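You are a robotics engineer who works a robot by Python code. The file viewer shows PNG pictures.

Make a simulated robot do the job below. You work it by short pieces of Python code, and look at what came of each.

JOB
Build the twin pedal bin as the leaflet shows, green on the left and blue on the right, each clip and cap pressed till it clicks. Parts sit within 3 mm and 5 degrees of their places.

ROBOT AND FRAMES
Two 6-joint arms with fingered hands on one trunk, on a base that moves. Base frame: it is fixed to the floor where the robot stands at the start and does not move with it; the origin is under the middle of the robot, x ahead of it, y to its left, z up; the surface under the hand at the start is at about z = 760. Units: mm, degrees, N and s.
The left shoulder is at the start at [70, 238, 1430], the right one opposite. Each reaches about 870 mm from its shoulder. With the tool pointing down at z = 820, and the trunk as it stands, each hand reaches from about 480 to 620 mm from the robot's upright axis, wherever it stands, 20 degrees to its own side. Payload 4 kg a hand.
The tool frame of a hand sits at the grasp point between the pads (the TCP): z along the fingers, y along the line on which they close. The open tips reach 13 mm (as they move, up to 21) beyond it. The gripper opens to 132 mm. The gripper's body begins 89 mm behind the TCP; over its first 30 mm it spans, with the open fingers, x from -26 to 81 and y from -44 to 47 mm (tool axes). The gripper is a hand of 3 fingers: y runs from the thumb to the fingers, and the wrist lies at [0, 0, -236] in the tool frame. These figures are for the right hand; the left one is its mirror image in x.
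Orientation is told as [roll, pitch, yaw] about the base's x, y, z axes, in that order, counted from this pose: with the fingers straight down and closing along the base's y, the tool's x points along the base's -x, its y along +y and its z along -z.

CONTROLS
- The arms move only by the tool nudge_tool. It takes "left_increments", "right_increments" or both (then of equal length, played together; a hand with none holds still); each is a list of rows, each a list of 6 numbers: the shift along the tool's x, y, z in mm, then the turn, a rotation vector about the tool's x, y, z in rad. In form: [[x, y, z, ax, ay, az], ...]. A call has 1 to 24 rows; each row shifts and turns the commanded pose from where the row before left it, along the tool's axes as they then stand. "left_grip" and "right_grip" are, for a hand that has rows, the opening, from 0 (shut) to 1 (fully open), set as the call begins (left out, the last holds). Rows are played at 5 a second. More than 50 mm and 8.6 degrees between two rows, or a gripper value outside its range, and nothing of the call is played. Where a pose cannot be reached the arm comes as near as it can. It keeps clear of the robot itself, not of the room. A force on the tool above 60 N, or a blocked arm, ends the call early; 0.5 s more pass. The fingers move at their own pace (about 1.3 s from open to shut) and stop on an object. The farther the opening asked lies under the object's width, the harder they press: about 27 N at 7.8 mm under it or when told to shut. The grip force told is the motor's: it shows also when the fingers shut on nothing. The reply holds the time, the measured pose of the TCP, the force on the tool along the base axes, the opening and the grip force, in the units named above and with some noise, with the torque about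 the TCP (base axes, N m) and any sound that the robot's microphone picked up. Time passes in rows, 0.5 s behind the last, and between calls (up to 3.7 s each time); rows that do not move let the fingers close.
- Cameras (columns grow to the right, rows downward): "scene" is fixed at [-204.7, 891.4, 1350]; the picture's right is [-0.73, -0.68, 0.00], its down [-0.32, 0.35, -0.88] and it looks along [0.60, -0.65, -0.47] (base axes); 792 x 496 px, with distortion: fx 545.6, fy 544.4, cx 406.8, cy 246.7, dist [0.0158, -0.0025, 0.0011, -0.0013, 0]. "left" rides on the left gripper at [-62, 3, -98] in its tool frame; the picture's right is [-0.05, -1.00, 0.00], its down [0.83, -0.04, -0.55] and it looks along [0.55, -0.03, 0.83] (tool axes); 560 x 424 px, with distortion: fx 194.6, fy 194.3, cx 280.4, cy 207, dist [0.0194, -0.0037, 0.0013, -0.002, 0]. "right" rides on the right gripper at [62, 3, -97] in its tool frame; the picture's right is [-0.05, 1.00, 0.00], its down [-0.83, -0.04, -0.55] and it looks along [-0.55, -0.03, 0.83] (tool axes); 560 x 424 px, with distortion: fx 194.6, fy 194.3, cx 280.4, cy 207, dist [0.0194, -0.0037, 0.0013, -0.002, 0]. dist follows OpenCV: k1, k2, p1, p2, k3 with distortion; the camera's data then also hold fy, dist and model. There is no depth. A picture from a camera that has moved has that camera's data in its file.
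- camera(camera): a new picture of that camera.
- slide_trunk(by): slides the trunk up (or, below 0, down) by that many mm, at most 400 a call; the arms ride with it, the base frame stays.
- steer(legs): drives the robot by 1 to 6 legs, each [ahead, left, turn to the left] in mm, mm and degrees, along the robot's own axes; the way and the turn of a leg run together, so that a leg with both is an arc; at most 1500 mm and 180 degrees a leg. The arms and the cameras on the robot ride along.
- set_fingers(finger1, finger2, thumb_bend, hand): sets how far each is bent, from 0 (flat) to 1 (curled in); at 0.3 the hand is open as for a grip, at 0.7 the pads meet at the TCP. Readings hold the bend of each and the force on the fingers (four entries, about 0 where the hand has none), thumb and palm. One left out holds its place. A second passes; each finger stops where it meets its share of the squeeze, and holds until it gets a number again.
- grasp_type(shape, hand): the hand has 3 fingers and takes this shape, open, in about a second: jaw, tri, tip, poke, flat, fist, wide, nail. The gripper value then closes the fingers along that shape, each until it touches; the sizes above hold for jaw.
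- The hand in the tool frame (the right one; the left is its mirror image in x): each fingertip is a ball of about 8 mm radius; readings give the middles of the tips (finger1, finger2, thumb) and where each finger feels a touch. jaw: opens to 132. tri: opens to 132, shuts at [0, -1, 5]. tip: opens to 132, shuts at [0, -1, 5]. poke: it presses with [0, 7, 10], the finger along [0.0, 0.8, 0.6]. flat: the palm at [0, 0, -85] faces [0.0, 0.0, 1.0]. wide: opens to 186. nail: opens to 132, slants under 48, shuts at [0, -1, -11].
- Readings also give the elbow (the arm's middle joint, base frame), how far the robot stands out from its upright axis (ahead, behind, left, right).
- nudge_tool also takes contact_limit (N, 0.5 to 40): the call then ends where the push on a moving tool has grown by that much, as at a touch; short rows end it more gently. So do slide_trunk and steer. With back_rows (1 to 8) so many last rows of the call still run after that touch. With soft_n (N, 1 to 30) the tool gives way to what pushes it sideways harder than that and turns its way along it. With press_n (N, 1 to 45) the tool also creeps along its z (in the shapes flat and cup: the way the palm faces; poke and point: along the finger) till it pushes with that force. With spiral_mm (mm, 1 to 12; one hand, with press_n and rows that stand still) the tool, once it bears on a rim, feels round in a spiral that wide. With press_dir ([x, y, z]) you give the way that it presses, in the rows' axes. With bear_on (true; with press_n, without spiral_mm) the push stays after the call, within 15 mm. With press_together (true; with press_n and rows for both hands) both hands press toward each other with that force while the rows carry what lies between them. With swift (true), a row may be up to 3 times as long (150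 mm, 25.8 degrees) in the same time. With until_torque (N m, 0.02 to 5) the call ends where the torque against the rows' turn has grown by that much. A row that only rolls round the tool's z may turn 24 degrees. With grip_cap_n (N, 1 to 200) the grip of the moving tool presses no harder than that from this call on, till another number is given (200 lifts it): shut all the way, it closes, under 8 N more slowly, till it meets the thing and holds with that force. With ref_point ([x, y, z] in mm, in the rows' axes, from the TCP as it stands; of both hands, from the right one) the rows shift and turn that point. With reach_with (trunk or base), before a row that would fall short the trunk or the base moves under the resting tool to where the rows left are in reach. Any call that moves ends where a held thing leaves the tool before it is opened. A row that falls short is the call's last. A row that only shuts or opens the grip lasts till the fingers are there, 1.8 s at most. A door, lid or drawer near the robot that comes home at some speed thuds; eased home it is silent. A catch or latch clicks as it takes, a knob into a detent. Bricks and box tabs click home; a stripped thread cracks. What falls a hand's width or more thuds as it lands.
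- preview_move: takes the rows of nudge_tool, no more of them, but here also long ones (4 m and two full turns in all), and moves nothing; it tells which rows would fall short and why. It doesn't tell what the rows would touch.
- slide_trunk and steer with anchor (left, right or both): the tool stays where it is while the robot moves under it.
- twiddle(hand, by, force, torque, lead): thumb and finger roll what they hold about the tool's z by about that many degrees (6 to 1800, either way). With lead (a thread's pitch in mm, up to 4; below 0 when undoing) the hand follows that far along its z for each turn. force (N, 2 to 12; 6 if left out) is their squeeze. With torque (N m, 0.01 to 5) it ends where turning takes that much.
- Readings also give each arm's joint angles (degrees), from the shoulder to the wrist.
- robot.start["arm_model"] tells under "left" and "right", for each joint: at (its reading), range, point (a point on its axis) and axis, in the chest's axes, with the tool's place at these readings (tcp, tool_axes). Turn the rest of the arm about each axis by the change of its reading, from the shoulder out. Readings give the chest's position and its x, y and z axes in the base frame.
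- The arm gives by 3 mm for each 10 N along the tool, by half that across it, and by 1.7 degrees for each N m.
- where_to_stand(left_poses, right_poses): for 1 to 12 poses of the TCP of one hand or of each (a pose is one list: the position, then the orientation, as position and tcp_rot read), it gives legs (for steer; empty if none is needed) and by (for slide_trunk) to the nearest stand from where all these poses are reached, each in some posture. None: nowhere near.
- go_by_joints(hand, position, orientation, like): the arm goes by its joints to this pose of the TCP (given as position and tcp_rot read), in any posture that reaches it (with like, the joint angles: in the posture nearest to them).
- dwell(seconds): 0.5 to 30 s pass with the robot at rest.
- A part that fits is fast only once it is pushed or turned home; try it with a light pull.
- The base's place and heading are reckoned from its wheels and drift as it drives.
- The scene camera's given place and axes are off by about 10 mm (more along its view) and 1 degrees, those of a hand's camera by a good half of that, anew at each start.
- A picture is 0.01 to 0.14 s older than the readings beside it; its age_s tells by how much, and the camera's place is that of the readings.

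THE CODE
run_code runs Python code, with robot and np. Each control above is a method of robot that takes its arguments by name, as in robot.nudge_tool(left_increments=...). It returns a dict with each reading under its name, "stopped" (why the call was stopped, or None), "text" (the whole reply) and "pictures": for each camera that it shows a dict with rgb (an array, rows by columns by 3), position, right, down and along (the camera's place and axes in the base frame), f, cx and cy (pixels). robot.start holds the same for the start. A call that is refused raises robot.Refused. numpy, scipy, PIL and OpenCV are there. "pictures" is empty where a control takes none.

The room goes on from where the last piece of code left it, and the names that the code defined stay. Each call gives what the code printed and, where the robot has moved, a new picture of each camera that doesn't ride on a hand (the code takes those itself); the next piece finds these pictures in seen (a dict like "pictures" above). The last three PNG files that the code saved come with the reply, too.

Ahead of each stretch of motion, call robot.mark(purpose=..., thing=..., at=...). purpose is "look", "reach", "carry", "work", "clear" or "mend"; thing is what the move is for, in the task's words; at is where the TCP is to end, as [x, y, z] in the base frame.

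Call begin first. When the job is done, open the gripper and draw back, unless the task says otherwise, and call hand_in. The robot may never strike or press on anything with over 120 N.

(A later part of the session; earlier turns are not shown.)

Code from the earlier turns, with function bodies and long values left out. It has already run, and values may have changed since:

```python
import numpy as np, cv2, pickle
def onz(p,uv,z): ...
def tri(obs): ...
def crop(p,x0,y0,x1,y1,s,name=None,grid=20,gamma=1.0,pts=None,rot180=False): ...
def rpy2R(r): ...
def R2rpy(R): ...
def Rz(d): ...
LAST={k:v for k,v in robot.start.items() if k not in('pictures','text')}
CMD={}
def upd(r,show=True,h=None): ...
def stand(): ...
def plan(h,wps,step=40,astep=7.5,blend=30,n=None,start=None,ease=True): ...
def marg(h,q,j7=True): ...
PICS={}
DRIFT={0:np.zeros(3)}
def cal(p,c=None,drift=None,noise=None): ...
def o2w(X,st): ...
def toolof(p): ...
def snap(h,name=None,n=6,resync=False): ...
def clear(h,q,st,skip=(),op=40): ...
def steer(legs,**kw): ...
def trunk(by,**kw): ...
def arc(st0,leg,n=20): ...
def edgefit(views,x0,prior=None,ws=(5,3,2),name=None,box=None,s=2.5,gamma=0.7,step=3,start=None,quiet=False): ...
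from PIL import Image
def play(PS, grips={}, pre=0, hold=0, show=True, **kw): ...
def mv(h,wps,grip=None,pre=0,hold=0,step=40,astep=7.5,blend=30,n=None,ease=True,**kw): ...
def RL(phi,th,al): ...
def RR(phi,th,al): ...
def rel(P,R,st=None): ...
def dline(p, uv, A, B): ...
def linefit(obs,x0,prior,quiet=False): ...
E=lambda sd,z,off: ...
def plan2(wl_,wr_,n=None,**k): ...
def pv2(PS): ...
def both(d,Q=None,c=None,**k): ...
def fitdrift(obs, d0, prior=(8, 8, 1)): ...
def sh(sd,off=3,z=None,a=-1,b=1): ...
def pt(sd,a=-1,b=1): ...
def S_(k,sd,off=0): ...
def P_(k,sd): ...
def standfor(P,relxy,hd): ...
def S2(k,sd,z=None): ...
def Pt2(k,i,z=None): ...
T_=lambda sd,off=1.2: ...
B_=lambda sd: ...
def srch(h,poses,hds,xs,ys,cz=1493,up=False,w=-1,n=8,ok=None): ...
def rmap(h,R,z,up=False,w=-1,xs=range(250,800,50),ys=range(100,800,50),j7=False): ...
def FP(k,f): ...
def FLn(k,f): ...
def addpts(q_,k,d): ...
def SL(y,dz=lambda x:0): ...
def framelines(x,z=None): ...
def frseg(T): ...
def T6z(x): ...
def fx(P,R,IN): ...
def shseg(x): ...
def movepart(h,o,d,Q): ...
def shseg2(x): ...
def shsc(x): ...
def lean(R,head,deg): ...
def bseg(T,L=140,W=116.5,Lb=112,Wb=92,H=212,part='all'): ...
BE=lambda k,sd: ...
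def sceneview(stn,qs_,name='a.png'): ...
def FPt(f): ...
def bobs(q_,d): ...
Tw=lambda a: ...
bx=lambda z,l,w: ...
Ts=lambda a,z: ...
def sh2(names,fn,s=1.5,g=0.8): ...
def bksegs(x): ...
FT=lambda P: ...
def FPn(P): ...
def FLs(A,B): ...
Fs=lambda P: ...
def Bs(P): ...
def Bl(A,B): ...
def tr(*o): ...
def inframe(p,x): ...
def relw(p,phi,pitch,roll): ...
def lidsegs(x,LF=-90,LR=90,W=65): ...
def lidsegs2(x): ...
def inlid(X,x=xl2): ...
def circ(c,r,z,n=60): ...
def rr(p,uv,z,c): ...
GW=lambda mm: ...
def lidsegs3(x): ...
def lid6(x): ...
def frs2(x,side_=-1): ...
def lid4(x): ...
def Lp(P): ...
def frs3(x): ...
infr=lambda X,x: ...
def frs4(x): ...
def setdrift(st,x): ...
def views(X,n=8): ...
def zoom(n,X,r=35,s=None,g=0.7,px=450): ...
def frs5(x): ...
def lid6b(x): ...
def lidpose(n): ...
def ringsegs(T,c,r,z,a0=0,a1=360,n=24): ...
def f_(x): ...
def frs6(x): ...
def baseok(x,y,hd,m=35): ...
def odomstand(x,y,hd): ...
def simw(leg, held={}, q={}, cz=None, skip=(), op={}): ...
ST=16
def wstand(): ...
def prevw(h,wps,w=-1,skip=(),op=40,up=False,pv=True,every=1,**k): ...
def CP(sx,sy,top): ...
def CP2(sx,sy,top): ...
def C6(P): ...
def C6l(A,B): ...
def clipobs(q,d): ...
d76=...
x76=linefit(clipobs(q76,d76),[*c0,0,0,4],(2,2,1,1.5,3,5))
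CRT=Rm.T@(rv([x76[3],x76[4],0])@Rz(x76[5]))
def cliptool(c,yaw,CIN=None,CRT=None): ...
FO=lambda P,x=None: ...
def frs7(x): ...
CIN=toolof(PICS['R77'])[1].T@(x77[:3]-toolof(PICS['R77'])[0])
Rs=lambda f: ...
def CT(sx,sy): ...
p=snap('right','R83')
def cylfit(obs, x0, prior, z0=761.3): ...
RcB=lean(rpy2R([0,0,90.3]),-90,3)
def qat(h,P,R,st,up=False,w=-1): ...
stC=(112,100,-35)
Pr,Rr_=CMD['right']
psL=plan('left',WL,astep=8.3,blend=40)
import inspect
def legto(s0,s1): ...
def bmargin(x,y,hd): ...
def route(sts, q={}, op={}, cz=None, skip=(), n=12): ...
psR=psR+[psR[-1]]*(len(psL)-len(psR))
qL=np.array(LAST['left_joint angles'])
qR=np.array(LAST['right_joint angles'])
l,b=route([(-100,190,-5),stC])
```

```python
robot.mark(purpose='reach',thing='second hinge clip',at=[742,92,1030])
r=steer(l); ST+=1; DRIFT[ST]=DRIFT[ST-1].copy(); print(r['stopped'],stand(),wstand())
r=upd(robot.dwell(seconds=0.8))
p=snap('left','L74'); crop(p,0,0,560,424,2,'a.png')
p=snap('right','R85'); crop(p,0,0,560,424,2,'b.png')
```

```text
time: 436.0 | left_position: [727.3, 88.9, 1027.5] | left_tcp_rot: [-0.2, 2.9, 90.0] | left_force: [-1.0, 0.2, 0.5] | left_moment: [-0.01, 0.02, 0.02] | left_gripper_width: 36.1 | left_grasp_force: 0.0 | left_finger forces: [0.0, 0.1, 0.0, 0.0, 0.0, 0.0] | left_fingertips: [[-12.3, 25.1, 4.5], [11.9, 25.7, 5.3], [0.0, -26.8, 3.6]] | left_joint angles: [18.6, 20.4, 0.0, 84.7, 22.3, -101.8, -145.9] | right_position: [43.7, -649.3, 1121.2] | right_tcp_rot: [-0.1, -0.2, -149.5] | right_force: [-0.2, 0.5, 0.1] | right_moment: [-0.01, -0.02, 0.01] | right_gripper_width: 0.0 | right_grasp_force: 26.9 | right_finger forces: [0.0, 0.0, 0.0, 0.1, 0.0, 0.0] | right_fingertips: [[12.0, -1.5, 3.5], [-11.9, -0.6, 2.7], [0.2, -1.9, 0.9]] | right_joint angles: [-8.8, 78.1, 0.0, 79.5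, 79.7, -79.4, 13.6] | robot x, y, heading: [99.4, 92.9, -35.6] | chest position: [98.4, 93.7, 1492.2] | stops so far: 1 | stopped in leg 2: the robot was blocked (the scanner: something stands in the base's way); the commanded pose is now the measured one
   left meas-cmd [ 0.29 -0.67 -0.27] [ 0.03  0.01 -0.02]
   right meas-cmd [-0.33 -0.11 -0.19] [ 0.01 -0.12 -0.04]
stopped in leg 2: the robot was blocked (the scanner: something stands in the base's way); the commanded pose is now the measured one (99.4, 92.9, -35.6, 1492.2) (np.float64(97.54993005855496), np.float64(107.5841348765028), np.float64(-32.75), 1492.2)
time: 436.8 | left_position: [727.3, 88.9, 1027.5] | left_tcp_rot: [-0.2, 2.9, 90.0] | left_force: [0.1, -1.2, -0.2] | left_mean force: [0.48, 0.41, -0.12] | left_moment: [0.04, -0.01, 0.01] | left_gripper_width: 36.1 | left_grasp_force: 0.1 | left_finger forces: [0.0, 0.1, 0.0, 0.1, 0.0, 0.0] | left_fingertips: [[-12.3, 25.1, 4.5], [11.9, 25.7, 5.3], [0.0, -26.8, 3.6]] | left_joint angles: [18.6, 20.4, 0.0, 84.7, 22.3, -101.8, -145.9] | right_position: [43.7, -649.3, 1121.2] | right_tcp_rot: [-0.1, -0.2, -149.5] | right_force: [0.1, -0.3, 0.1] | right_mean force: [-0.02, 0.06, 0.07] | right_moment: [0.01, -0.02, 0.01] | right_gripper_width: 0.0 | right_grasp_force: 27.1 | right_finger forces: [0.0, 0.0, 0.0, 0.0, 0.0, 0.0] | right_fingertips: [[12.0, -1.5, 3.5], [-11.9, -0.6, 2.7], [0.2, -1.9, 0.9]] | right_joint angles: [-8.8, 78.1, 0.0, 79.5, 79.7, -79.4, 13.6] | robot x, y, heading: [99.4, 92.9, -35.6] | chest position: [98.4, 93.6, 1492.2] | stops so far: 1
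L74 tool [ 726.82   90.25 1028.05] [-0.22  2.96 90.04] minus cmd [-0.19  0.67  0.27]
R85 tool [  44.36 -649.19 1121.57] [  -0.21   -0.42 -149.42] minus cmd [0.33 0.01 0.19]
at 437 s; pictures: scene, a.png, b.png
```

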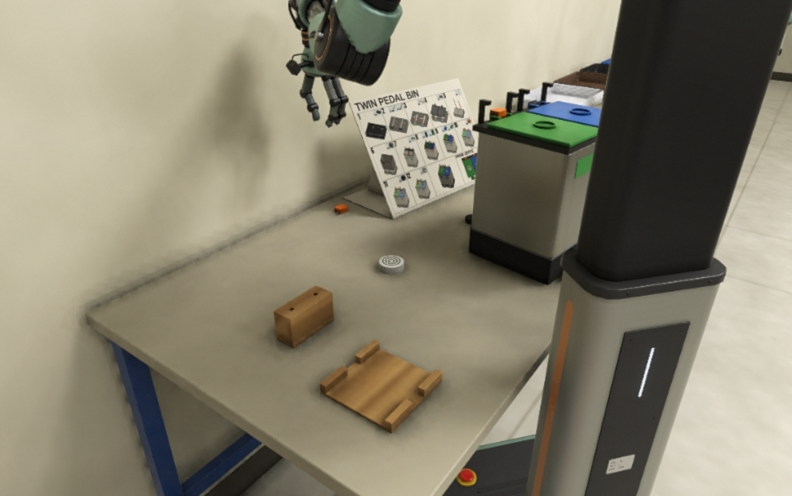

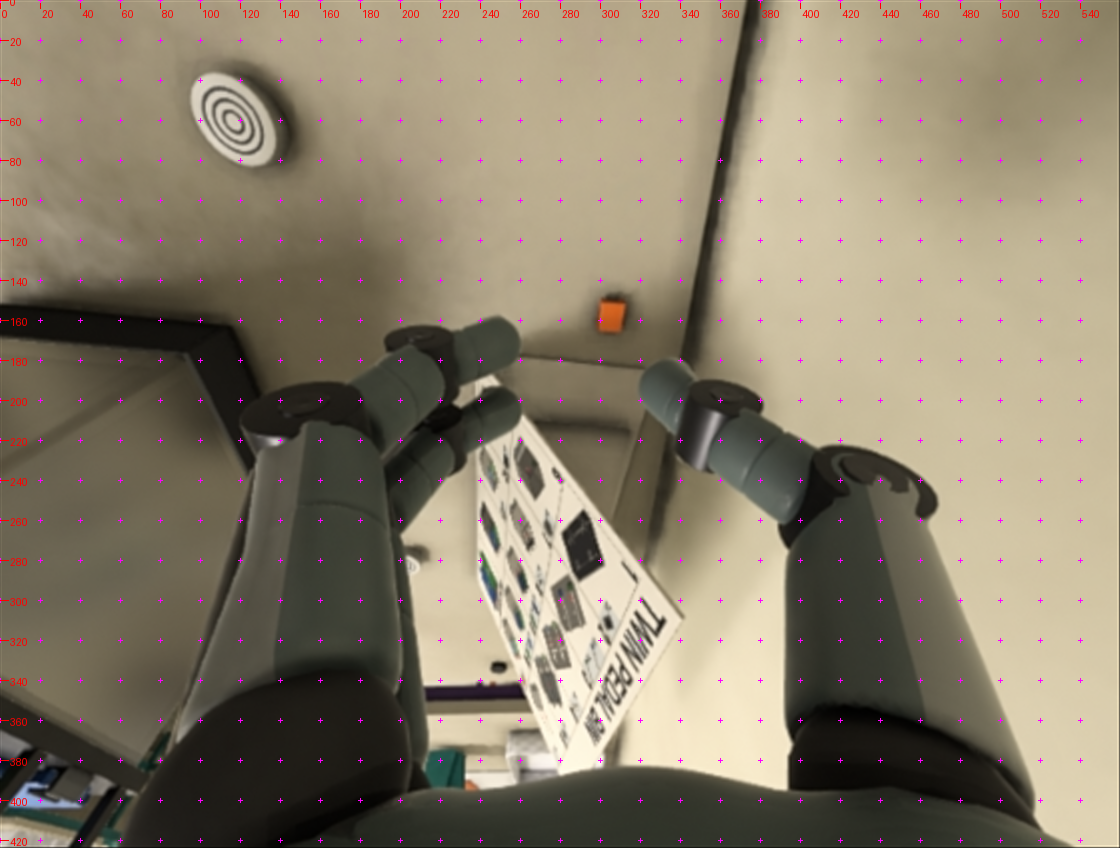

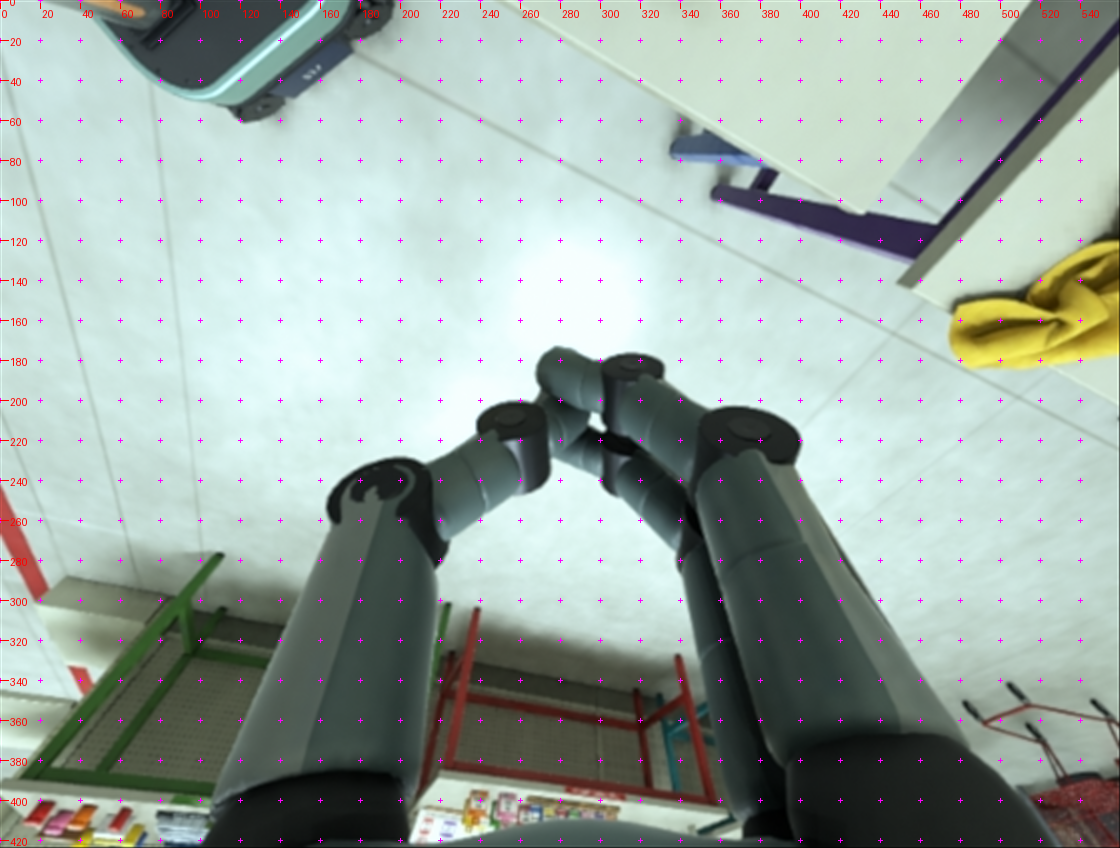

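```python
p=PICS['L74']
crop(p,270,120,370,220,8,'a.png',grid=10)
crop(p,60,10,180,110,8,'b.png',grid=10)
c=cal(p)
print('clip',onz(c,(305.7,158.5),775))
print('cap',onz(c,(115.8,60),777))
for uv in [(372,10),(360,85),(345,165)]: print('wall base',onz(c,uv,761))
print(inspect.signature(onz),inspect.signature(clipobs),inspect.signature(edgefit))
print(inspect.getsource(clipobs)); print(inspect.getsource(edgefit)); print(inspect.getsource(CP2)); 
```

```text
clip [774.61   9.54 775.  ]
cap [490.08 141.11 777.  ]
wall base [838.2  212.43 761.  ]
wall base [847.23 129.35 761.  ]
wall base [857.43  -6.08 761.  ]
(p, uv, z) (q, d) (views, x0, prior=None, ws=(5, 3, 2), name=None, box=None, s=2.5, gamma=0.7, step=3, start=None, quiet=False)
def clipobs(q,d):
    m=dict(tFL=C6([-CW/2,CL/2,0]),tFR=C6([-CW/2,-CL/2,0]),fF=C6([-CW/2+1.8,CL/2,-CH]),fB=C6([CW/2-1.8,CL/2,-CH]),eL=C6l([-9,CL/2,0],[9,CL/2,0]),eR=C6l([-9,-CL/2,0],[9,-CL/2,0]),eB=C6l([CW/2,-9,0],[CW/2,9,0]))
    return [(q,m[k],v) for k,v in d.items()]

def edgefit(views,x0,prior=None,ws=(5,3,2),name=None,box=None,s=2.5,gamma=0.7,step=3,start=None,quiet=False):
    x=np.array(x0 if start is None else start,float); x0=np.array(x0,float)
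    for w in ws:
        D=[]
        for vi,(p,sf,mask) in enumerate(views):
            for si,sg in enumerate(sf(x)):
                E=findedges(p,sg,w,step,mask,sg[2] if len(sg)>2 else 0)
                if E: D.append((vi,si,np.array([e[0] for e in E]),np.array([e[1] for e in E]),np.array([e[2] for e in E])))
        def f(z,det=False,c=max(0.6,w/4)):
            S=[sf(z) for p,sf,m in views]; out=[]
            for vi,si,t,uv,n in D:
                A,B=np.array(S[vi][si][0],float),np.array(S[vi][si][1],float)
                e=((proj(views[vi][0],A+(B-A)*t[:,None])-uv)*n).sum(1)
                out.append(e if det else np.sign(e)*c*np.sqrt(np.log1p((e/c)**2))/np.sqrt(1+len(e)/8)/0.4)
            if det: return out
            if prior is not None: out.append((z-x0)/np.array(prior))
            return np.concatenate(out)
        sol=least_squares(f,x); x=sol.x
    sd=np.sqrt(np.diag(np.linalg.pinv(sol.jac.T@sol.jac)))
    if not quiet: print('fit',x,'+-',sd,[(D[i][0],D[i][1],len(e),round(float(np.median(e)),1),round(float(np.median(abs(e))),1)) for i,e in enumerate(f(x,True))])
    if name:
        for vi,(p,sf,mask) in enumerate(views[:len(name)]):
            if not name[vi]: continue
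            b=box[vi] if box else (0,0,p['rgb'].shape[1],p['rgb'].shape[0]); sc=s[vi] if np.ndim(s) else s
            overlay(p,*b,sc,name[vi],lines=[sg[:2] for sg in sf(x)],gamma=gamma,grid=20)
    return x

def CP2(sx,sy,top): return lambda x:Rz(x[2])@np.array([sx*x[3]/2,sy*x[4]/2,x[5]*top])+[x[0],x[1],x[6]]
at 437 s; pictures: a.png, b.png
```

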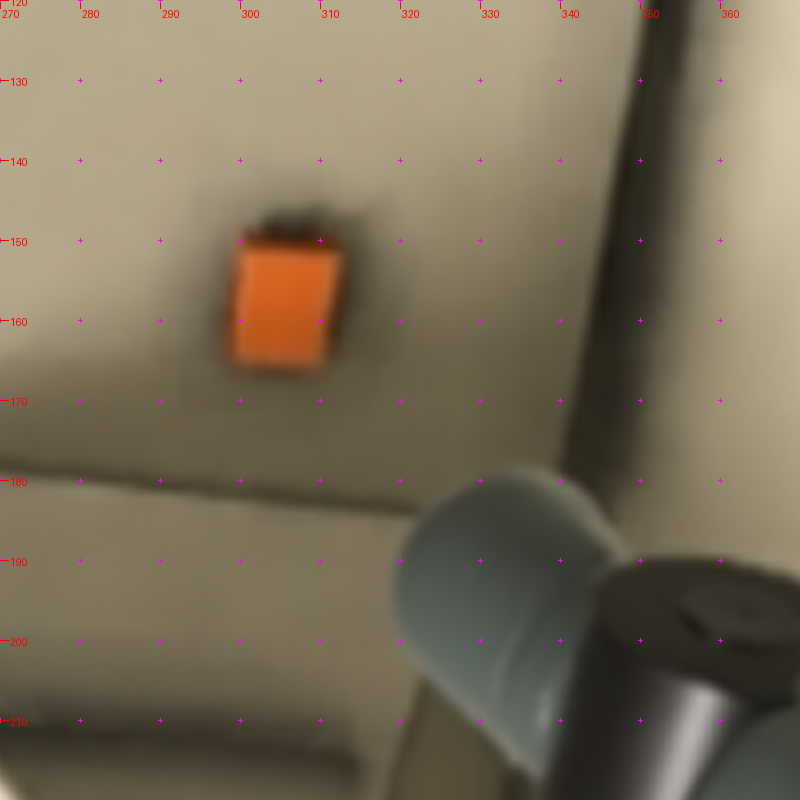

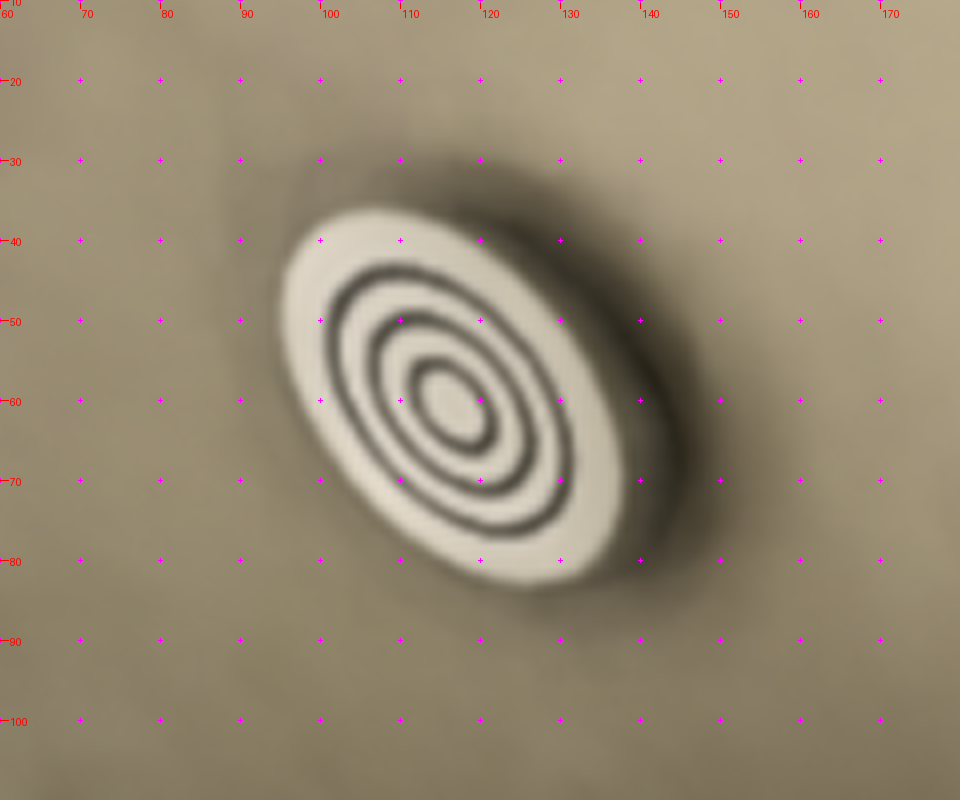

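```python
c=cal(PICS['L74'])
cs=[onz(c,uv,775) for uv in [(300.0,151.0),(312.7,151.6),(310.6,165.8),(298.9,165.0)]]
print(np.round(cs,1)); cB=np.mean(cs,0); print(cB)
for a,b in [(0,1),(3,2),(3,0),(2,1)]:
    d=cs[b]-cs[a]; print(np.linalg.norm(d).round(1),np.degrees(np.arctan2(d[1],d[0])).round(1))
print('plate edge',onz(c,(270,178),763),onz(c,(320,184),763),'leaf bottom left',onz(c,(245,188),763))
for z in (1000,1020): print('top-left',onz(c,(341.5,308),z))
# drift from cap and clip
A=np.array([[774.6,9.5],[490.1,141.1]]);B=np.array([[781,66],[493,180]])
th=np.degrees(np.arctan2(*(B[0]-B[1])[::-1])-np.arctan2(*(A[0]-A[1])[::-1])); print(th)
C0=np.array([320,-125.]); d=B.mean(0)-(Rz(th)[:2,:2]@(A.mean(0)-C0)+C0); DRIFT[ST]=np.array([d[0],d[1],th]); print(DRIFT[ST],wstand())
print('top-left w',o2w(onz(c,(341.5,308),1020),ST),'wall w',o2w([857.4,-6,761],ST),o2w([847.2,129.4,761],ST))
s=stand()
for ln_ in (0,3):
  R=lean(rpy2R([0,0,87.5]),90,ln_)
  print(R2rpy(R),R[:,2])
  for cz in (1240,1270,1300,1320,1340):
    for z in (775,830):
        q=qat('left',[cB[0],cB[1],z],R,s[:3]+(cz,))
        print(cz,z,None if q is None else (q.round(0),round(marg('left',q),1),clear('left',q,wstand()[:3]+(cz,),('table',),op=34)))
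print(R2rpy(RcB),RcB[:,2])
```

```text
[[762.3  23.5 775. ]
 [785.8  23.5 775. ]
 [786.   -4.8 775. ]
 [763.2  -4.2 775. ]]
[774.31   9.5  775.  ]
23.6 -0.0
22.8 -1.4
27.7 91.9
28.2 90.3
plate edge [707.71 -41.42 763.  ] [814.25 -50.7  763.  ] leaf bottom left [654.48 -68.18 763.  ]
top-left [ 809.83  -97.89 1000.  ]
top-left [ 795.05  -57.67 1020.  ]
3.228341496643478
[16.43 30.43  3.23] (np.float64(103.90462509772198), np.float64(110.55878792883723), np.float64(-32.37165850335652), 1492.2)
top-left w [ 806.93   -0.6  1020.  ] wall w [866.27  54.5  761.  ] [848.46 189.11 761.  ]
[ 0.   0.  87.5] [ 0.  0. -1.]
1240 775 (array([  36.,   10.,    0.,   60.,    8.,  -97., -152.]), np.float64(18.5), (7, 'leaf2', 'wrist'))
1240 830 (array([  38.,   11.,    0.,   67.,    9., -106., -151.]), np.float64(9.4), (12, 'wall', 'knuckle'))
1270 775 (array([  37.,   10.,    0.,   54.,    8.,  -91., -153.]), np.float64(19.5), (7, 'leaf2', 'wrist'))
1270 830 (array([  37.,   10.,    0.,   63.,    8., -101., -152.]), np.float64(14.2), (12, 'wall', 'knuckle'))
1300 775 (array([  38.,    9.,    0.,   47.,    7.,  -85., -153.]), np.float64(18.9), (7, 'leaf2', 'wrist'))
1300 830 (array([  36.,   10.,    0.,   59.,    8.,  -96., -152.]), np.float64(19.3), (12, 'wall', 'knuckle'))
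1320 775 (array([  39.,    9.,    0.,   40.,    7.,  -80., -154.]), np.float64(18.3), (7, 'leaf2', 'wrist'))
1320 830 (array([  37.,   10.,    0.,   55.,    8.,  -92., -152.]), np.float64(19.6), (12, 'wall', 'knuckle'))
1340 775 (array([  42.,    8.,    0.,   32.,    6.,  -74., -154.]), np.float64(10.0), (7, 'leaf2', 'wrist'))
1340 830 (array([  37.,    9.,    0.,   50.,    7.,  -88., -153.]), np.float64(19.2), (12, 'wall', 'knuckle'))
[ 0.13 -3.   87.5 ] [ 0.    0.05 -1.  ]
1240 775 (array([  38.,    9.,    0.,   57.,    4.,  -97., -152.]), np.float64(17.8), (-5, 'leaf2', 'wrist'))
1240 830 (array([  39.,    9.,    0.,   65.,    5., -106., -152.]), np.float64(8.7), (10, 'leaf2', 'wrist'))
1270 775 (array([  38.,    8.,    0.,   51.,    4.,  -92., -152.]), np.float64(19.9), (-5, 'leaf2', 'wrist'))
1270 830 (array([  38.,    9.,    0.,   61.,    4., -101., -152.]), np.float64(13.5), (10, 'leaf2', 'wrist'))
1300 775 (array([  40.,    8.,    0.,   43.,    3.,  -85., -152.]), np.float64(19.6), (-5, 'leaf2', 'wrist'))
1300 830 (array([  38.,    9.,    0.,   56.,    4.,  -96., -152.]), np.float64(18.7), (10, 'leaf2', 'wrist'))
1320 775 (array([  41.,    8.,    0.,   37.,    3.,  -80., -153.]), np.float64(14.6), (-5, 'leaf2', 'wrist'))
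1320 830 (array([  38.,    8.,    0.,   52.,    4.,  -93., -152.]), np.float64(19.9), (10, 'leaf2', 'wrist'))
1340 775 (array([  45.,    7.,    0.,   26.,    3.,  -73., -153.]), np.float64(4.5), (-5, 'leaf2', 'wrist'))
1340 830 (array([  39.,    8.,    0.,   48.,    4.,  -88., -152.]), np.float64(19.8), (10, 'leaf2', 'wrist'))
[ 0.02  3.   90.3 ] [ 0.   -0.05 -1.  ]
at 437 s; pictures: none, as the robot has not moved
```

```python
for cz in (1450,1400,1350,1320):
    print(cz,[clear(h,np.array(LAST[h+'_joint angles']),wstand()[:3]+(cz,),op=36) for h in ('left','right')])
robot.mark(purpose='reach',thing='second hinge clip',at=[727,89,858])
r=trunk(-170)
p=snap('left','L75'); crop(p,200,60,420,260,5,'a.png',grid=10)
```

```text
1450 [(52, 'wall', 'knuckle'), (336, 'table', 'dist')]
1400 [(52, 'wall', 'knuckle'), (287, 'table', 'dist')]
1350 [(52, 'wall', 'knuckle'), (239, 'table', 'dist')]
1320 [(52, 'wall', 'knuckle'), (211, 'table', 'dist')]
time: 439.4 | left_position: [726.9, 89.0, 858.2] | left_tcp_rot: [-0.2, 2.9, 90.1] | left_force: [-0.1, 0.4, 0.0] | left_moment: [0.0, -0.05, 0.0] | left_gripper_width: 36.1 | left_grasp_force: 0.0 | left_finger forces: [0.1, 0.0, 0.0, 0.1, 0.0, 0.0] | left_fingertips: [[-12.3, 25.1, 4.5], [11.9, 25.7, 5.3], [0.0, -26.8, 3.6]] | left_joint angles: [18.7, 20.4, 0.0, 84.8, 22.4, -101.9, -145.9] | right_position: [44.0, -651.5, 951.5] | right_tcp_rot: [-0.1, -0.3, -149.4] | right_force: [-0.7, -0.3, -0.3] | right_moment: [-0.02, 0.02, -0.02] | right_gripper_width: 0.0 | right_grasp_force: 26.8 | right_finger forces: [0.0, 0.0, 0.0, 0.0, 0.0, 0.1] | right_fingertips: [[12.0, -1.5, 3.5], [-11.9, -0.6, 2.7], [0.2, -1.9, 0.9]] | right_joint angles: [-8.8, 78.3, 0.0, 79.5, 79.8, -79.4, 13.6] | robot x, y, heading: [99.4, 92.9, -35.6] |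 chest position: [98.3, 93.9, 1322.4] | stops so far: 1
   left meas-cmd [-0.11 -0.57  0.43]
   right meas-cmd [-0.03 -2.31  0.11]
L75 tool [727.1   88.35 858.86] [-0.3   3.14 90.08] minus cmd [ 0.1  -1.22  1.09]
at 439 s; pictures: scene, a.png
```

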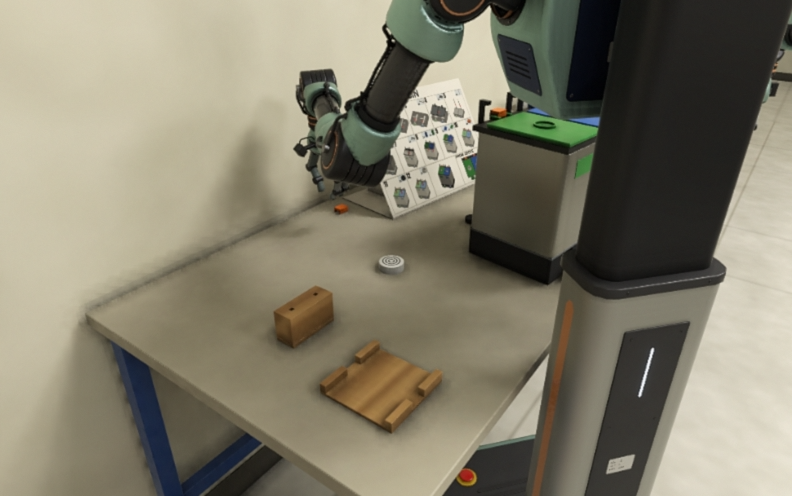

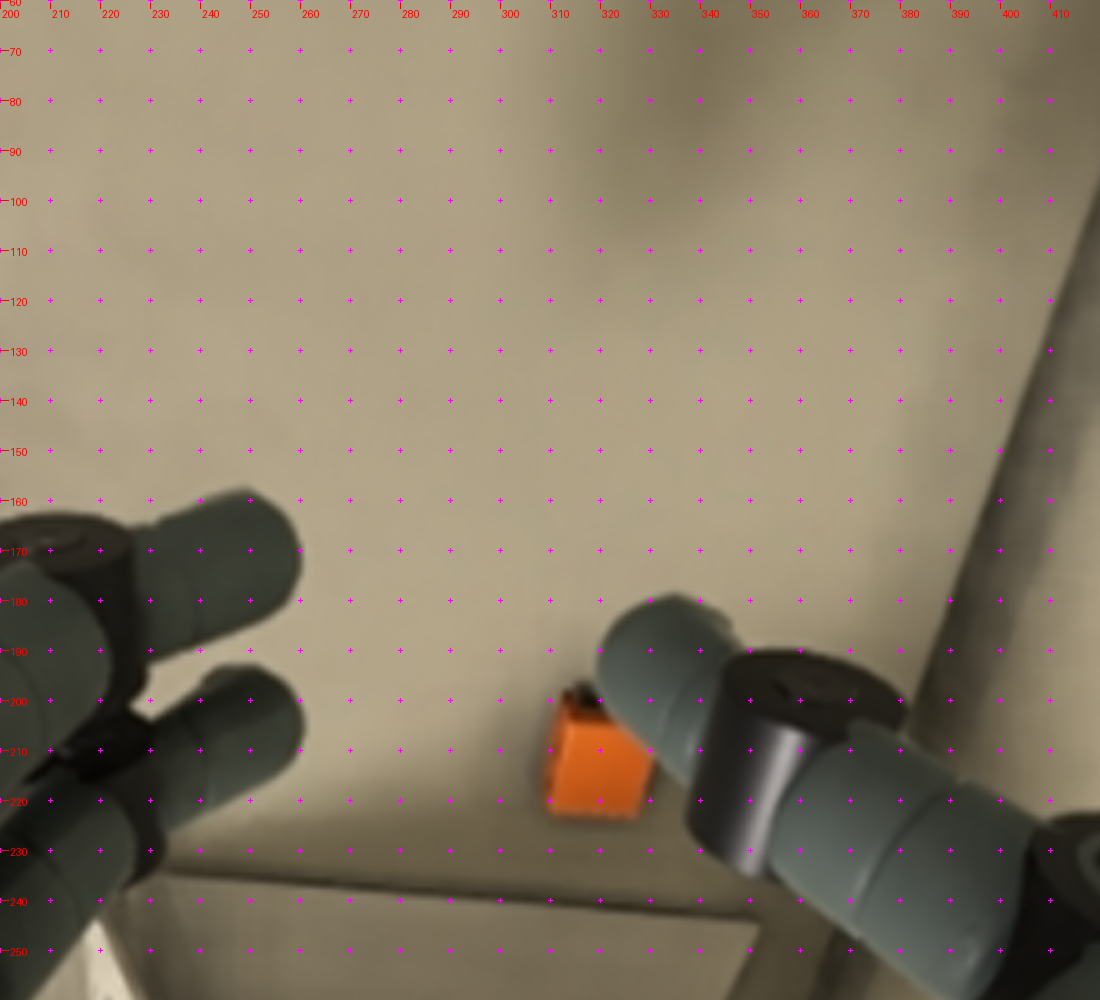

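```python
c=cal(PICS['L75']); c4=cal(PICS['L74'])
crop(PICS['L75'],295,185,345,235,16,'a.png',grid=5)
for uv in [(313.5,203.5),(309.8,222.3),(327.2,223.3)]: print(onz(c,uv,775))
print('wall',[onz(c,uv,761) for uv in [(418,102),(383,200)]], 'plate',onz(c,(352,244),763),onz(c,(235,235),763))
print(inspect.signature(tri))
RB=lean(rpy2R([0,0,90.0]),-90,3); print(RB[:,2])
prevw('left',[(np.array([760,30,830.]),RB),(np.array([774,9.5,800.]),RB)],op=36,skip=('table',),step=25)
```

```text
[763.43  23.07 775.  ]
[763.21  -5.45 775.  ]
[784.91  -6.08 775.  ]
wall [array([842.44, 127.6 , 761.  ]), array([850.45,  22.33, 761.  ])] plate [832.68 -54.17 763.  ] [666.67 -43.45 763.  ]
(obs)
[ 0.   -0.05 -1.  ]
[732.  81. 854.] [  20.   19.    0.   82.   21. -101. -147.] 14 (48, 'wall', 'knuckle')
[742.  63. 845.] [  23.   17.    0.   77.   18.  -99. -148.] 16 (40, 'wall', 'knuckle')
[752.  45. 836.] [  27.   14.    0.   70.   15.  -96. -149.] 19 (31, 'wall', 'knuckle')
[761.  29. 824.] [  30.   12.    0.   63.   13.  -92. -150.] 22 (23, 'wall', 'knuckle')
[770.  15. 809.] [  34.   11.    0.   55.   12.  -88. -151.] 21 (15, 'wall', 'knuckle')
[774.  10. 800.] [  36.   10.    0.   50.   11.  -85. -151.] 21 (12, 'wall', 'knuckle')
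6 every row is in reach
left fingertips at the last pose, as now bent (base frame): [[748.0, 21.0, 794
at 439 s; pictures: scene, a.png
```

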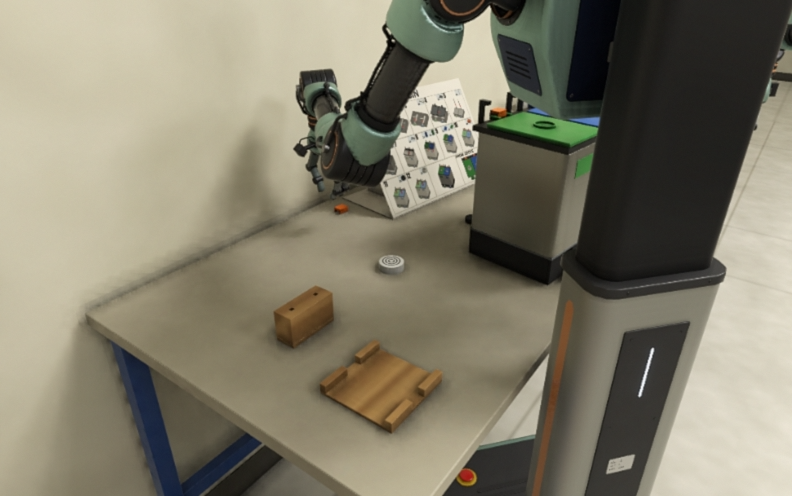

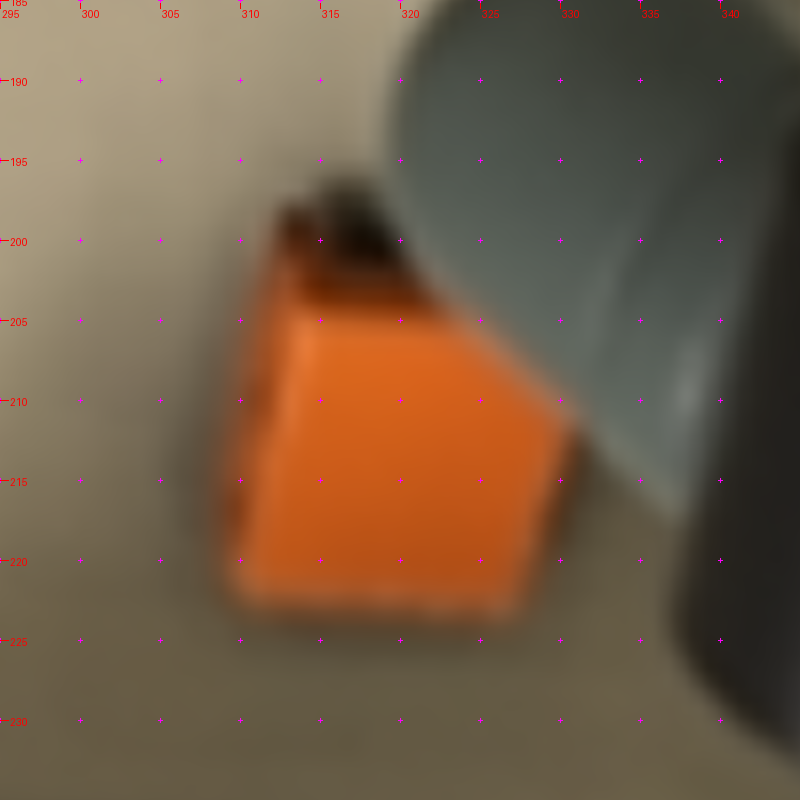

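```python
RB=lean(rpy2R([0,0,89.7]),-90,3)
robot.mark(purpose='reach',thing='second hinge clip',at=[773.6,8.6,776])
r=mv('left',[(np.array([760,30,830.]),RB),(np.array([773.6,9.9,800.]),RB)],step=25)
p=snap('left','L76'); crop(p,230,110,350,230,8,'a.png',grid=10)
```

```text
left t 441.0 pos [774.4  10.1 799.5] err [ 0.8  0.2 -0.5] [ 0.2 -0.1  0.4] F [0.3, -0.3, 0.5] M [0.01, -0.03, 0.03] w 36.1 ff [0.1, 0.0, 0.0, 0.0, 0.1, 0.1] q [36.2, 10.0, 0.0, 49.8, 10.7, -84.9, -151.2] 
L76 tool [772.41  10.93 798.84] [-0.04  2.96 89.95] minus cmd [-1.19  1.03 -1.16]
at 441 s; pictures: scene, a.png
```

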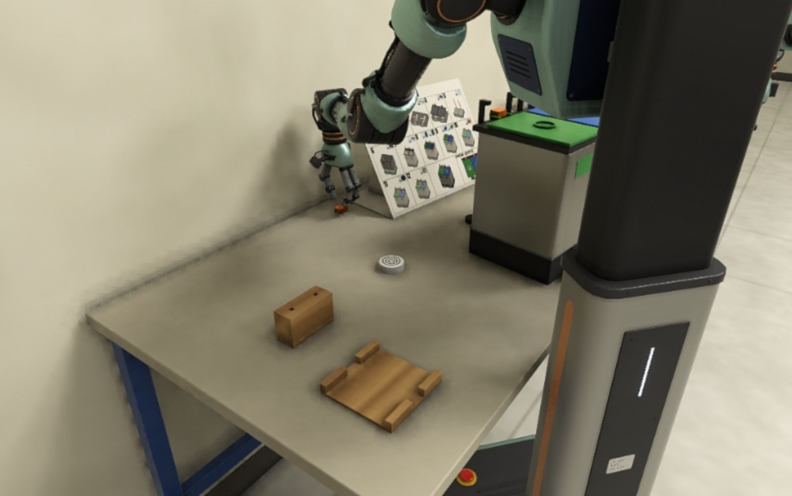

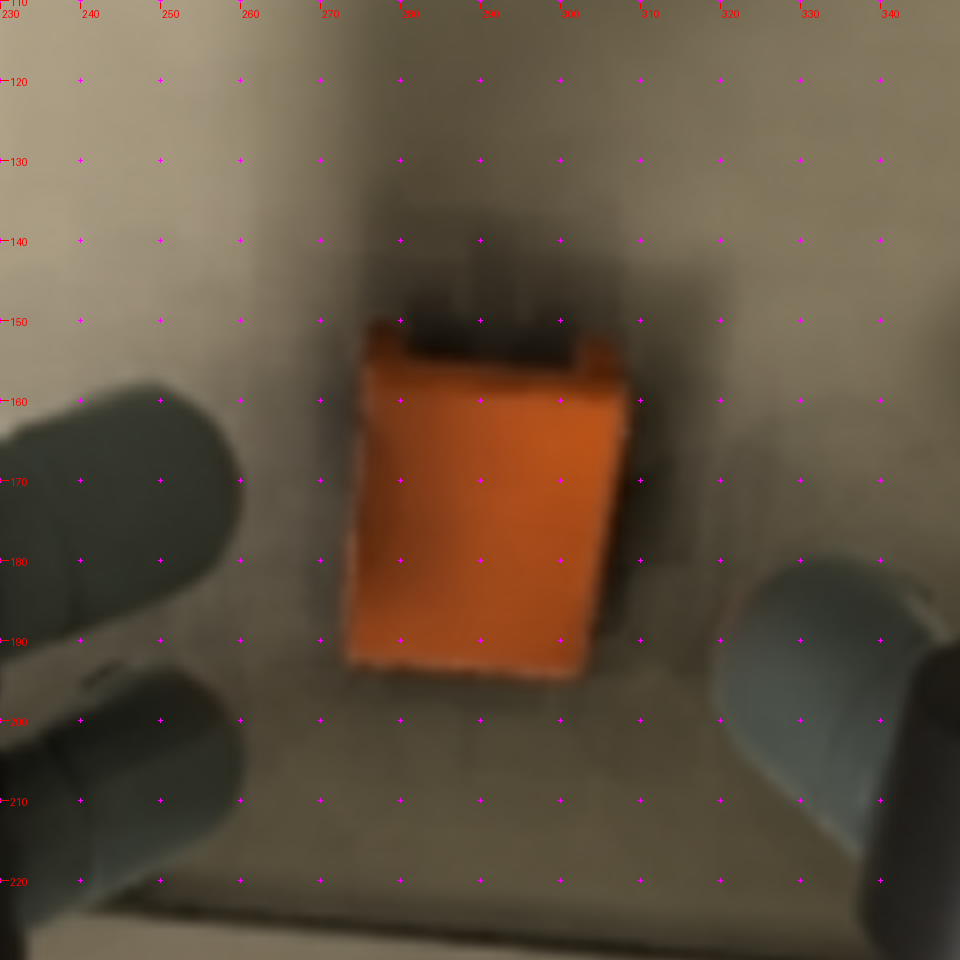

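```python
c=cal(PICS['L76'])
uvs=[(275.3,157.8),(308.4,159.8),(302.6,195.0),(273.0,192.8)]
cs=np.array([onz(c,uv,775) for uv in uvs]); print(cs.round(1),cs.mean(0))
for a,b in [(0,1),(3,2),(3,0),(2,1)]:
    d=cs[b]-cs[a]; print(np.linalg.norm(d).round(1),np.degrees(np.arctan2(d[1],d[0])).round(1))
print('feet',onz(c,(277.5,150.3),761.3),onz(c,(305,152.2),761.3))
print(CIN,R2rpy(CRT) if np.shape(CRT)==(3,3) else CRT)
print(d76,x76)
```

```text
[[763.2  23.3 775. ]
 [784.8  23.  775. ]
 [784.2  -4.4 775. ]
 [762.4  -3.5 775. ]] [773.68   9.6  775.  ]
21.6 -0.9
21.8 -2.3
26.9 88.3
27.4 88.7
feet [764.54  23.29 761.3 ] [784.05  22.85 761.3 ]
[-0.47 -0.63  0.07] [ -6.67   1.23 -87.76]
{'tFL': [(261, 187.5)], 'tFR': [(264.2, 222.5)], 'fF': [(265, 175.2)], 'fB': [(295.6, 174.2)], 'eL': [(268, 187.5), (294, 187)], 'eR': [(268, 222.4), (293, 222.2)], 'eB': [(300.3, 200)]} [337.52  34.76 789.9    0.6    0.23   4.13]
(obs, x0, prior, quiet=False)
at 441 s; pictures: none, as the robot has not moved
```

```python
Pm,Rm=toolof(PICS['L76']); Pc,Rc=CMD['left']
dP=np.array([773.0,9.85,773.5])-Pm; Rn=Rz(-1.4)@Rc
r=mv('left',[(Pc+dP*[1,1,0.5],Rn),(Pc+dP,Rn)],step=7,contact_limit=4,blend=5)
p=snap('left','L77'); crop(p,230,130,350,250,8,'a.png',grid=10)
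```

```text
left t 442.5 pos [774.7   8.3 775.8] err [ 0.51 -0.52  1.14] [ 0.1 -0.3  0. ] F [0.0, 0.1, 0.5] M [0.0, 0.02, 0.0] w 36.2 ff [0.3, 0.1, 0.1, 0.0, 0.0, 0.0] q [38.1, 9.5, 0.0, 42.3, 10.3, -79.1, -153.8] [[-16.6, 23.9, 13.9], None, None]
L77 tool [774.68  10.41 773.94] [-0.31  3.11 88.42] minus cmd [ 0.49  1.6  -0.72]
at 443 s; pictures: scene, a.png
```

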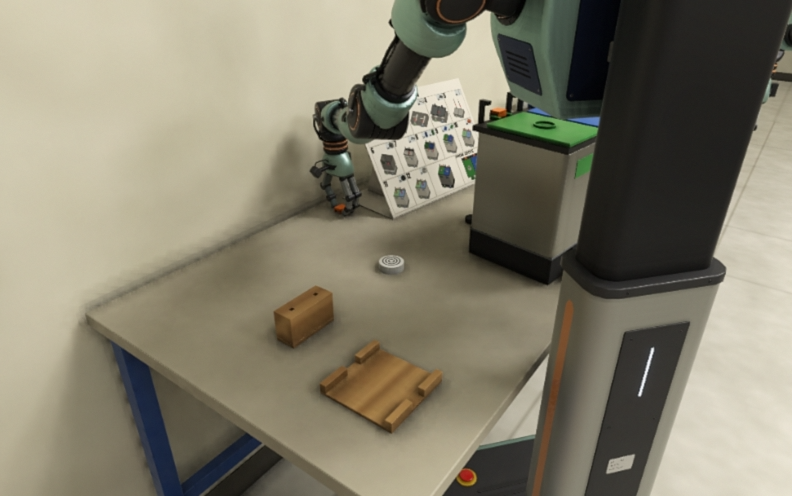

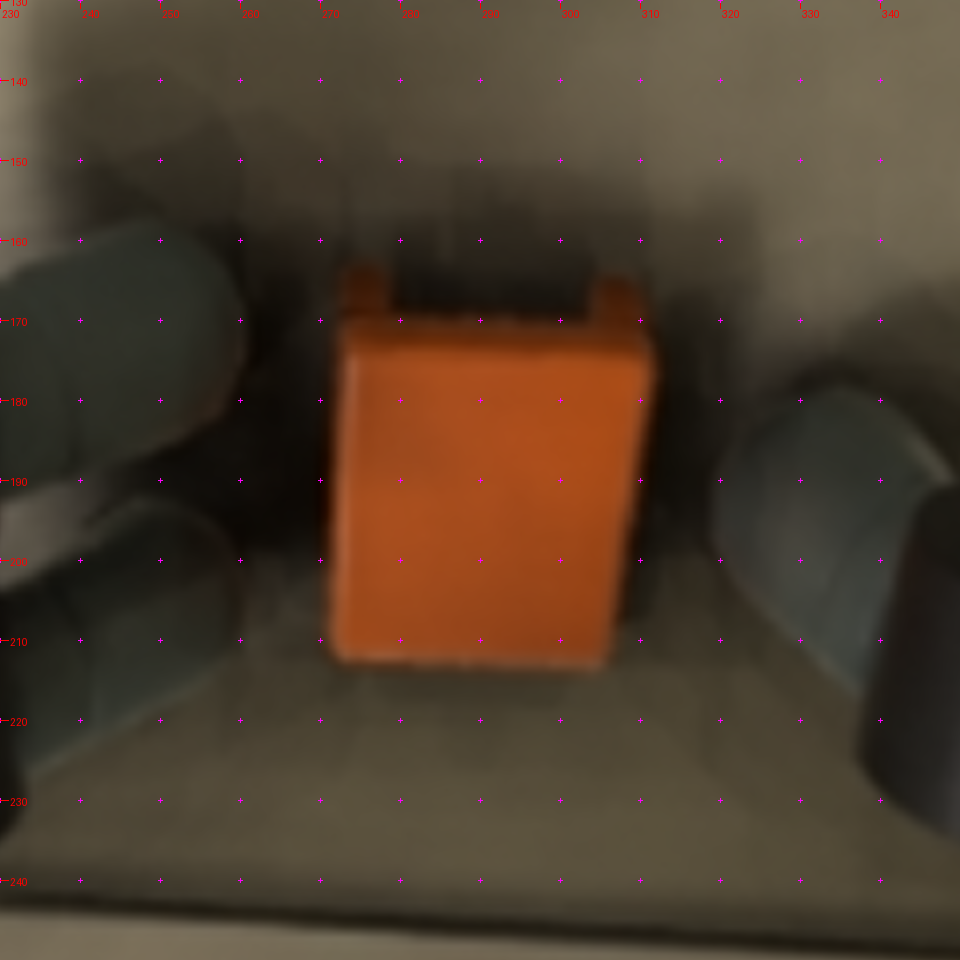

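```python
c=cal(PICS['L77']); Pm,Rm=toolof(PICS['L77'])
uvs=[(272.6,173.4),(312.0,175.0),(305.7,213.6),(271.5,212.4)]
for z in (774,775,776):
    cs=np.array([onz(c,uv,z) for uv in uvs]); ct_=(cs-Pm)@Rm; print(z,ct_.round(1).tolist(),ct_.mean(0))
print(LAST['left_fingertips'])
```

```text
774 [[-13.3, 10.2, -0.8], [-13.3, -11.4, -0.7], [13.9, -11.4, 0.8], [13.9, 10.2, 0.6]] [ 0.29 -0.59 -0.04]
775 [[-13.7, 10.2, -1.9], [-13.8, -11.2, -1.8], [13.1, -11.2, -0.3], [13.1, 10.2, -0.4]] [-0.3  -0.49 -1.08]
776 [[-14.2, 10.2, -2.9], [-14.2, -11.0, -2.8], [12.4, -11.0, -1.3], [12.4, 10.2, -1.4]] [-0.9  -0.4  -2.11]
[[-12.3, 25.1, 4.5], [11.9, 25.7, 5.3], [0.0, -26.8, 3.6]]
at 443 s; pictures: none, as the robot has not moved
```

```python
Pc,Rc=CMD['left']
r=play({'left':[(Pc+[0,0,0.3],Rc)]},{'left':8},hold=4,grip_cap_n=12)
p=snap('left','L78'); crop(p,230,130,350,250,8,'a.png',grid=10); print(LAST['left_fingertips'],LAST['left_grasp_force'])
```

```text
left t 444.3 pos [774.7   8.4 775.5] err [ 0.51 -0.42  0.54] [ 0.1 -0.3  0. ] F [0.19, 0.06, 0.1] M [0.01, 0.04, 0.01] w 19.4 ff [4.9, 5.3, 0.0, 0.0, 9.9, 0.0] q [38.0, 9.5, 0.0, 42.3, 10.3, -79.1, -153.8] [[-11.5, 11.5, 4.5], [10.3, 10.6, 4.6], [0.2, -11.6, 4.4]]
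L78 tool [774.83  10.62 773.64] [-0.34  3.11 88.42] minus cmd [ 0.63  1.8  -1.32]
[[-11.6, 17.8, 4.6], [11.8, 17.6, 4.1], [-0.2, -17.2, 3.3]] 11.9
at 444 s; pictures: scene, a.png
```

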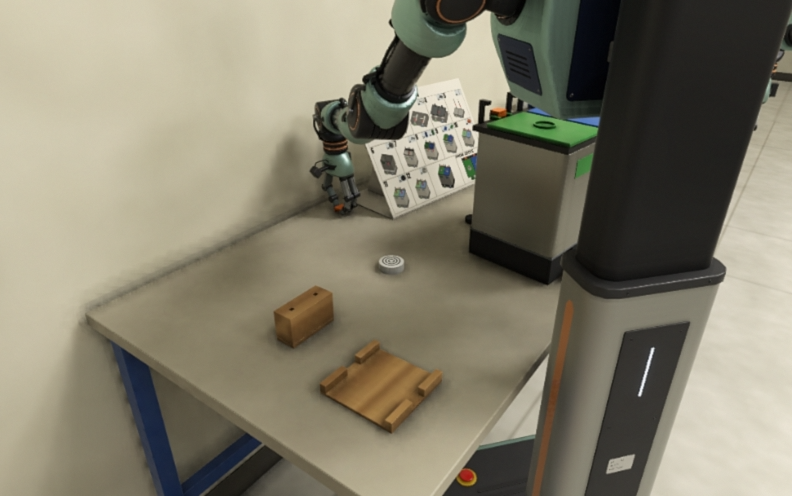

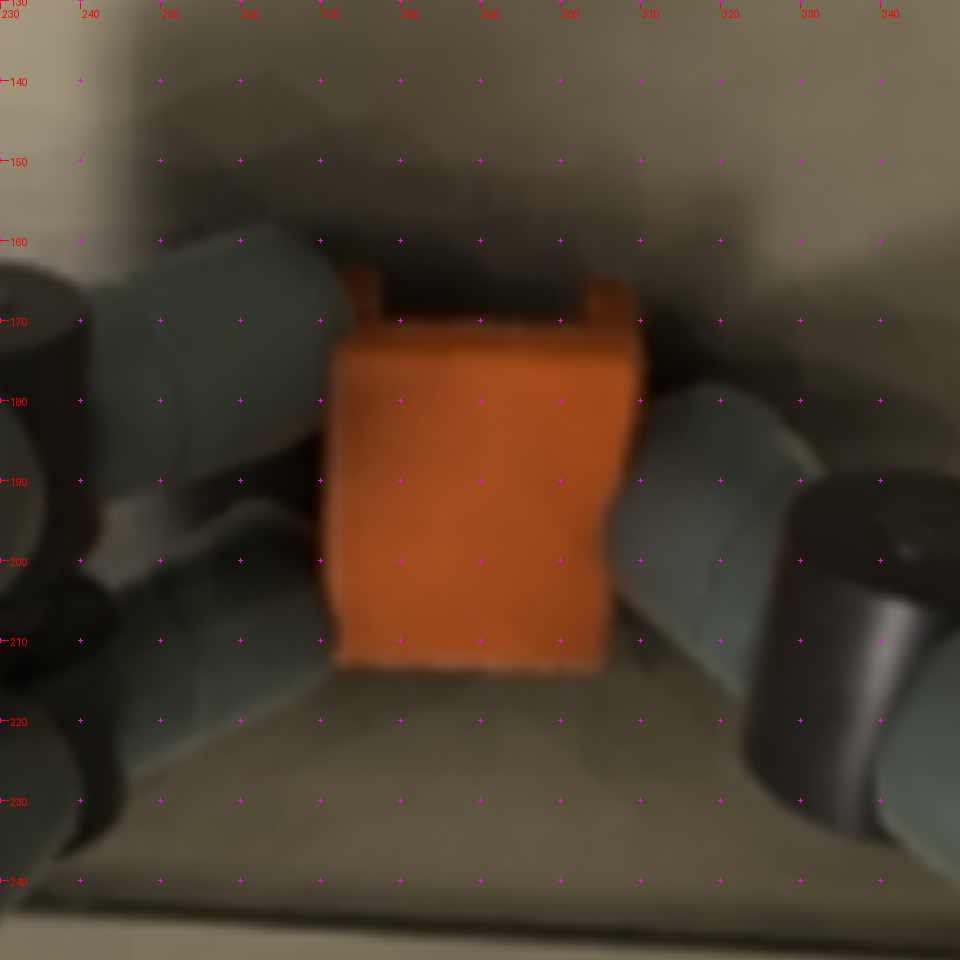

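```python
Pb=np.array([416.,-198.,0]); RbW=lean(rpy2R([0,0,89.4]),-90,3)
poses=[(Pb+[0,0,z],RbW) for z in (1128,1090,1058)]
res=srch('left',poses,[-45,-40,-35,-30,-25,-20],range(-300,-100,20),range(-500,-200,20),n=14,ok=lambda x,y,hd:baseok(x,y,hd))
for hd in (-35,-32):
  for rx,ry in [(430,500),(460,500),(480,480),(500,480),(500,450),(520,460),(540,440),(560,420)]:
    st=standfor(Pb,(rx,ry),hd)+(1492,)
    qs=[qat('left',P,R,st) for P,R in poses]
    print(hd,rx,ry,np.round(st[:2]),[round(marg('left',q)) for q in qs],qs[0].round() if qs[0] is not None else None,clear('left',qs[2],st,('bin',),op=22) if qs[2] is not None else None)
```

```text
[(33.2, -260.0, -300.0, -45.0), (31.9, -240.0, -280.0, -45.0), (31.4, -200.0, -380.0, -35.0), (30.5, -240.0, -340.0, -40.0), (30.0, -180.0, -360.0, -35.0), (29.9, -180.0, -300.0, -40.0), (29.6, -220.0, -260.0, -45.0), (29.3, -220.0, -320.0, -40.0), (29.0, -280.0, -320.0, -45.0), (28.9, -280.0, -300.0, -45.0), (28.8, -120.0, -440.0, -25.0), (28.5, -180.0, -240.0, -45.0), (28.2, -260.0, -280.0, -45.0), (27.6, -160.0, -340.0, -35.0)]
-35 430 500 [-223. -361.] [21, 22, 24] [   3.   62.    0.   98.   65.  -94. -139.] (23, 'post2', 'dist')
-35 460 500 [-248. -344.] [13, 17, 20] [  12.   53.    0.   91.   55. -102. -144.] (23, 'post2', 'dist')
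-35 480 480 [-253. -316.] [9, 13, 17] [  18.   46.    0.   90.   48. -106. -145.] (23, 'post2', 'dist')
-35 500 480 [-269. -304.] [8, 12, 16] [  22.   42.    0.   85.   43. -107. -148.] (23, 'post2', 'dist')
-35 500 450 [-252. -280.] [5, 10, 14] [  22.   39.    0.   89.   41. -110. -145.] (23, 'post2', 'dist')
-35 520 460 [-274. -277.] [6, 11, 15] [  26.   37.    0.   83.   37. -109. -149.] (23, 'post2', 'dist')
-35 540 440 [-279. -249.] [5, 10, 15] [  30.   32.    0.   80.   32. -110. -150.] (23, 'post2', 'dist')
-35 560 420 [-284. -221.] [5, 10, 15] [  34.   27.    0.   77.   27. -110. -151.] (23, 'post2', 'dist')
-32 430 500 [-214. -394.] [20, 22, 24] [   3.   62.    0.   97.   65.  -95. -142.] (23, 'post2', 'dist')
-32 460 500 [-239. -378.] [13, 17, 20] [  13.   52.    0.   91.   55. -102. -147.] (23, 'post2', 'dist')
-32 480 480 [-245. -351.] [9, 13, 17] [  18.   46.    0.   90.   48. -106. -148.] (23, 'post2', 'dist')
-32 500 480 [-262. -340.] [8, 12, 16] [  23.   42.    0.   85.   43. -107. -151.] (23, 'post2', 'dist')
-32 500 450 [-246. -315.] [5, 10, 14] [  22.   39.    0.   89.   41. -110. -148.] (23, 'post2', 'dist')
-32 520 460 [-269. -313.] [6, 11, 15] [  27.   37.    0.   83.   37. -109. -152.] (23, 'post2', 'dist')
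-32 540 440 [-275. -285.] [5, 10, 14] [  30.   32.    0.   80.   32. -110. -153.] (23, 'post2', 'dist')
-32 560 420 [-281. -257.] [5, 10, 15] [  34.   27.    0.   77.   27. -110. -154.] (23, 'post2', 'dist')
at 444 s; pictures: none, as the robot has not moved
```

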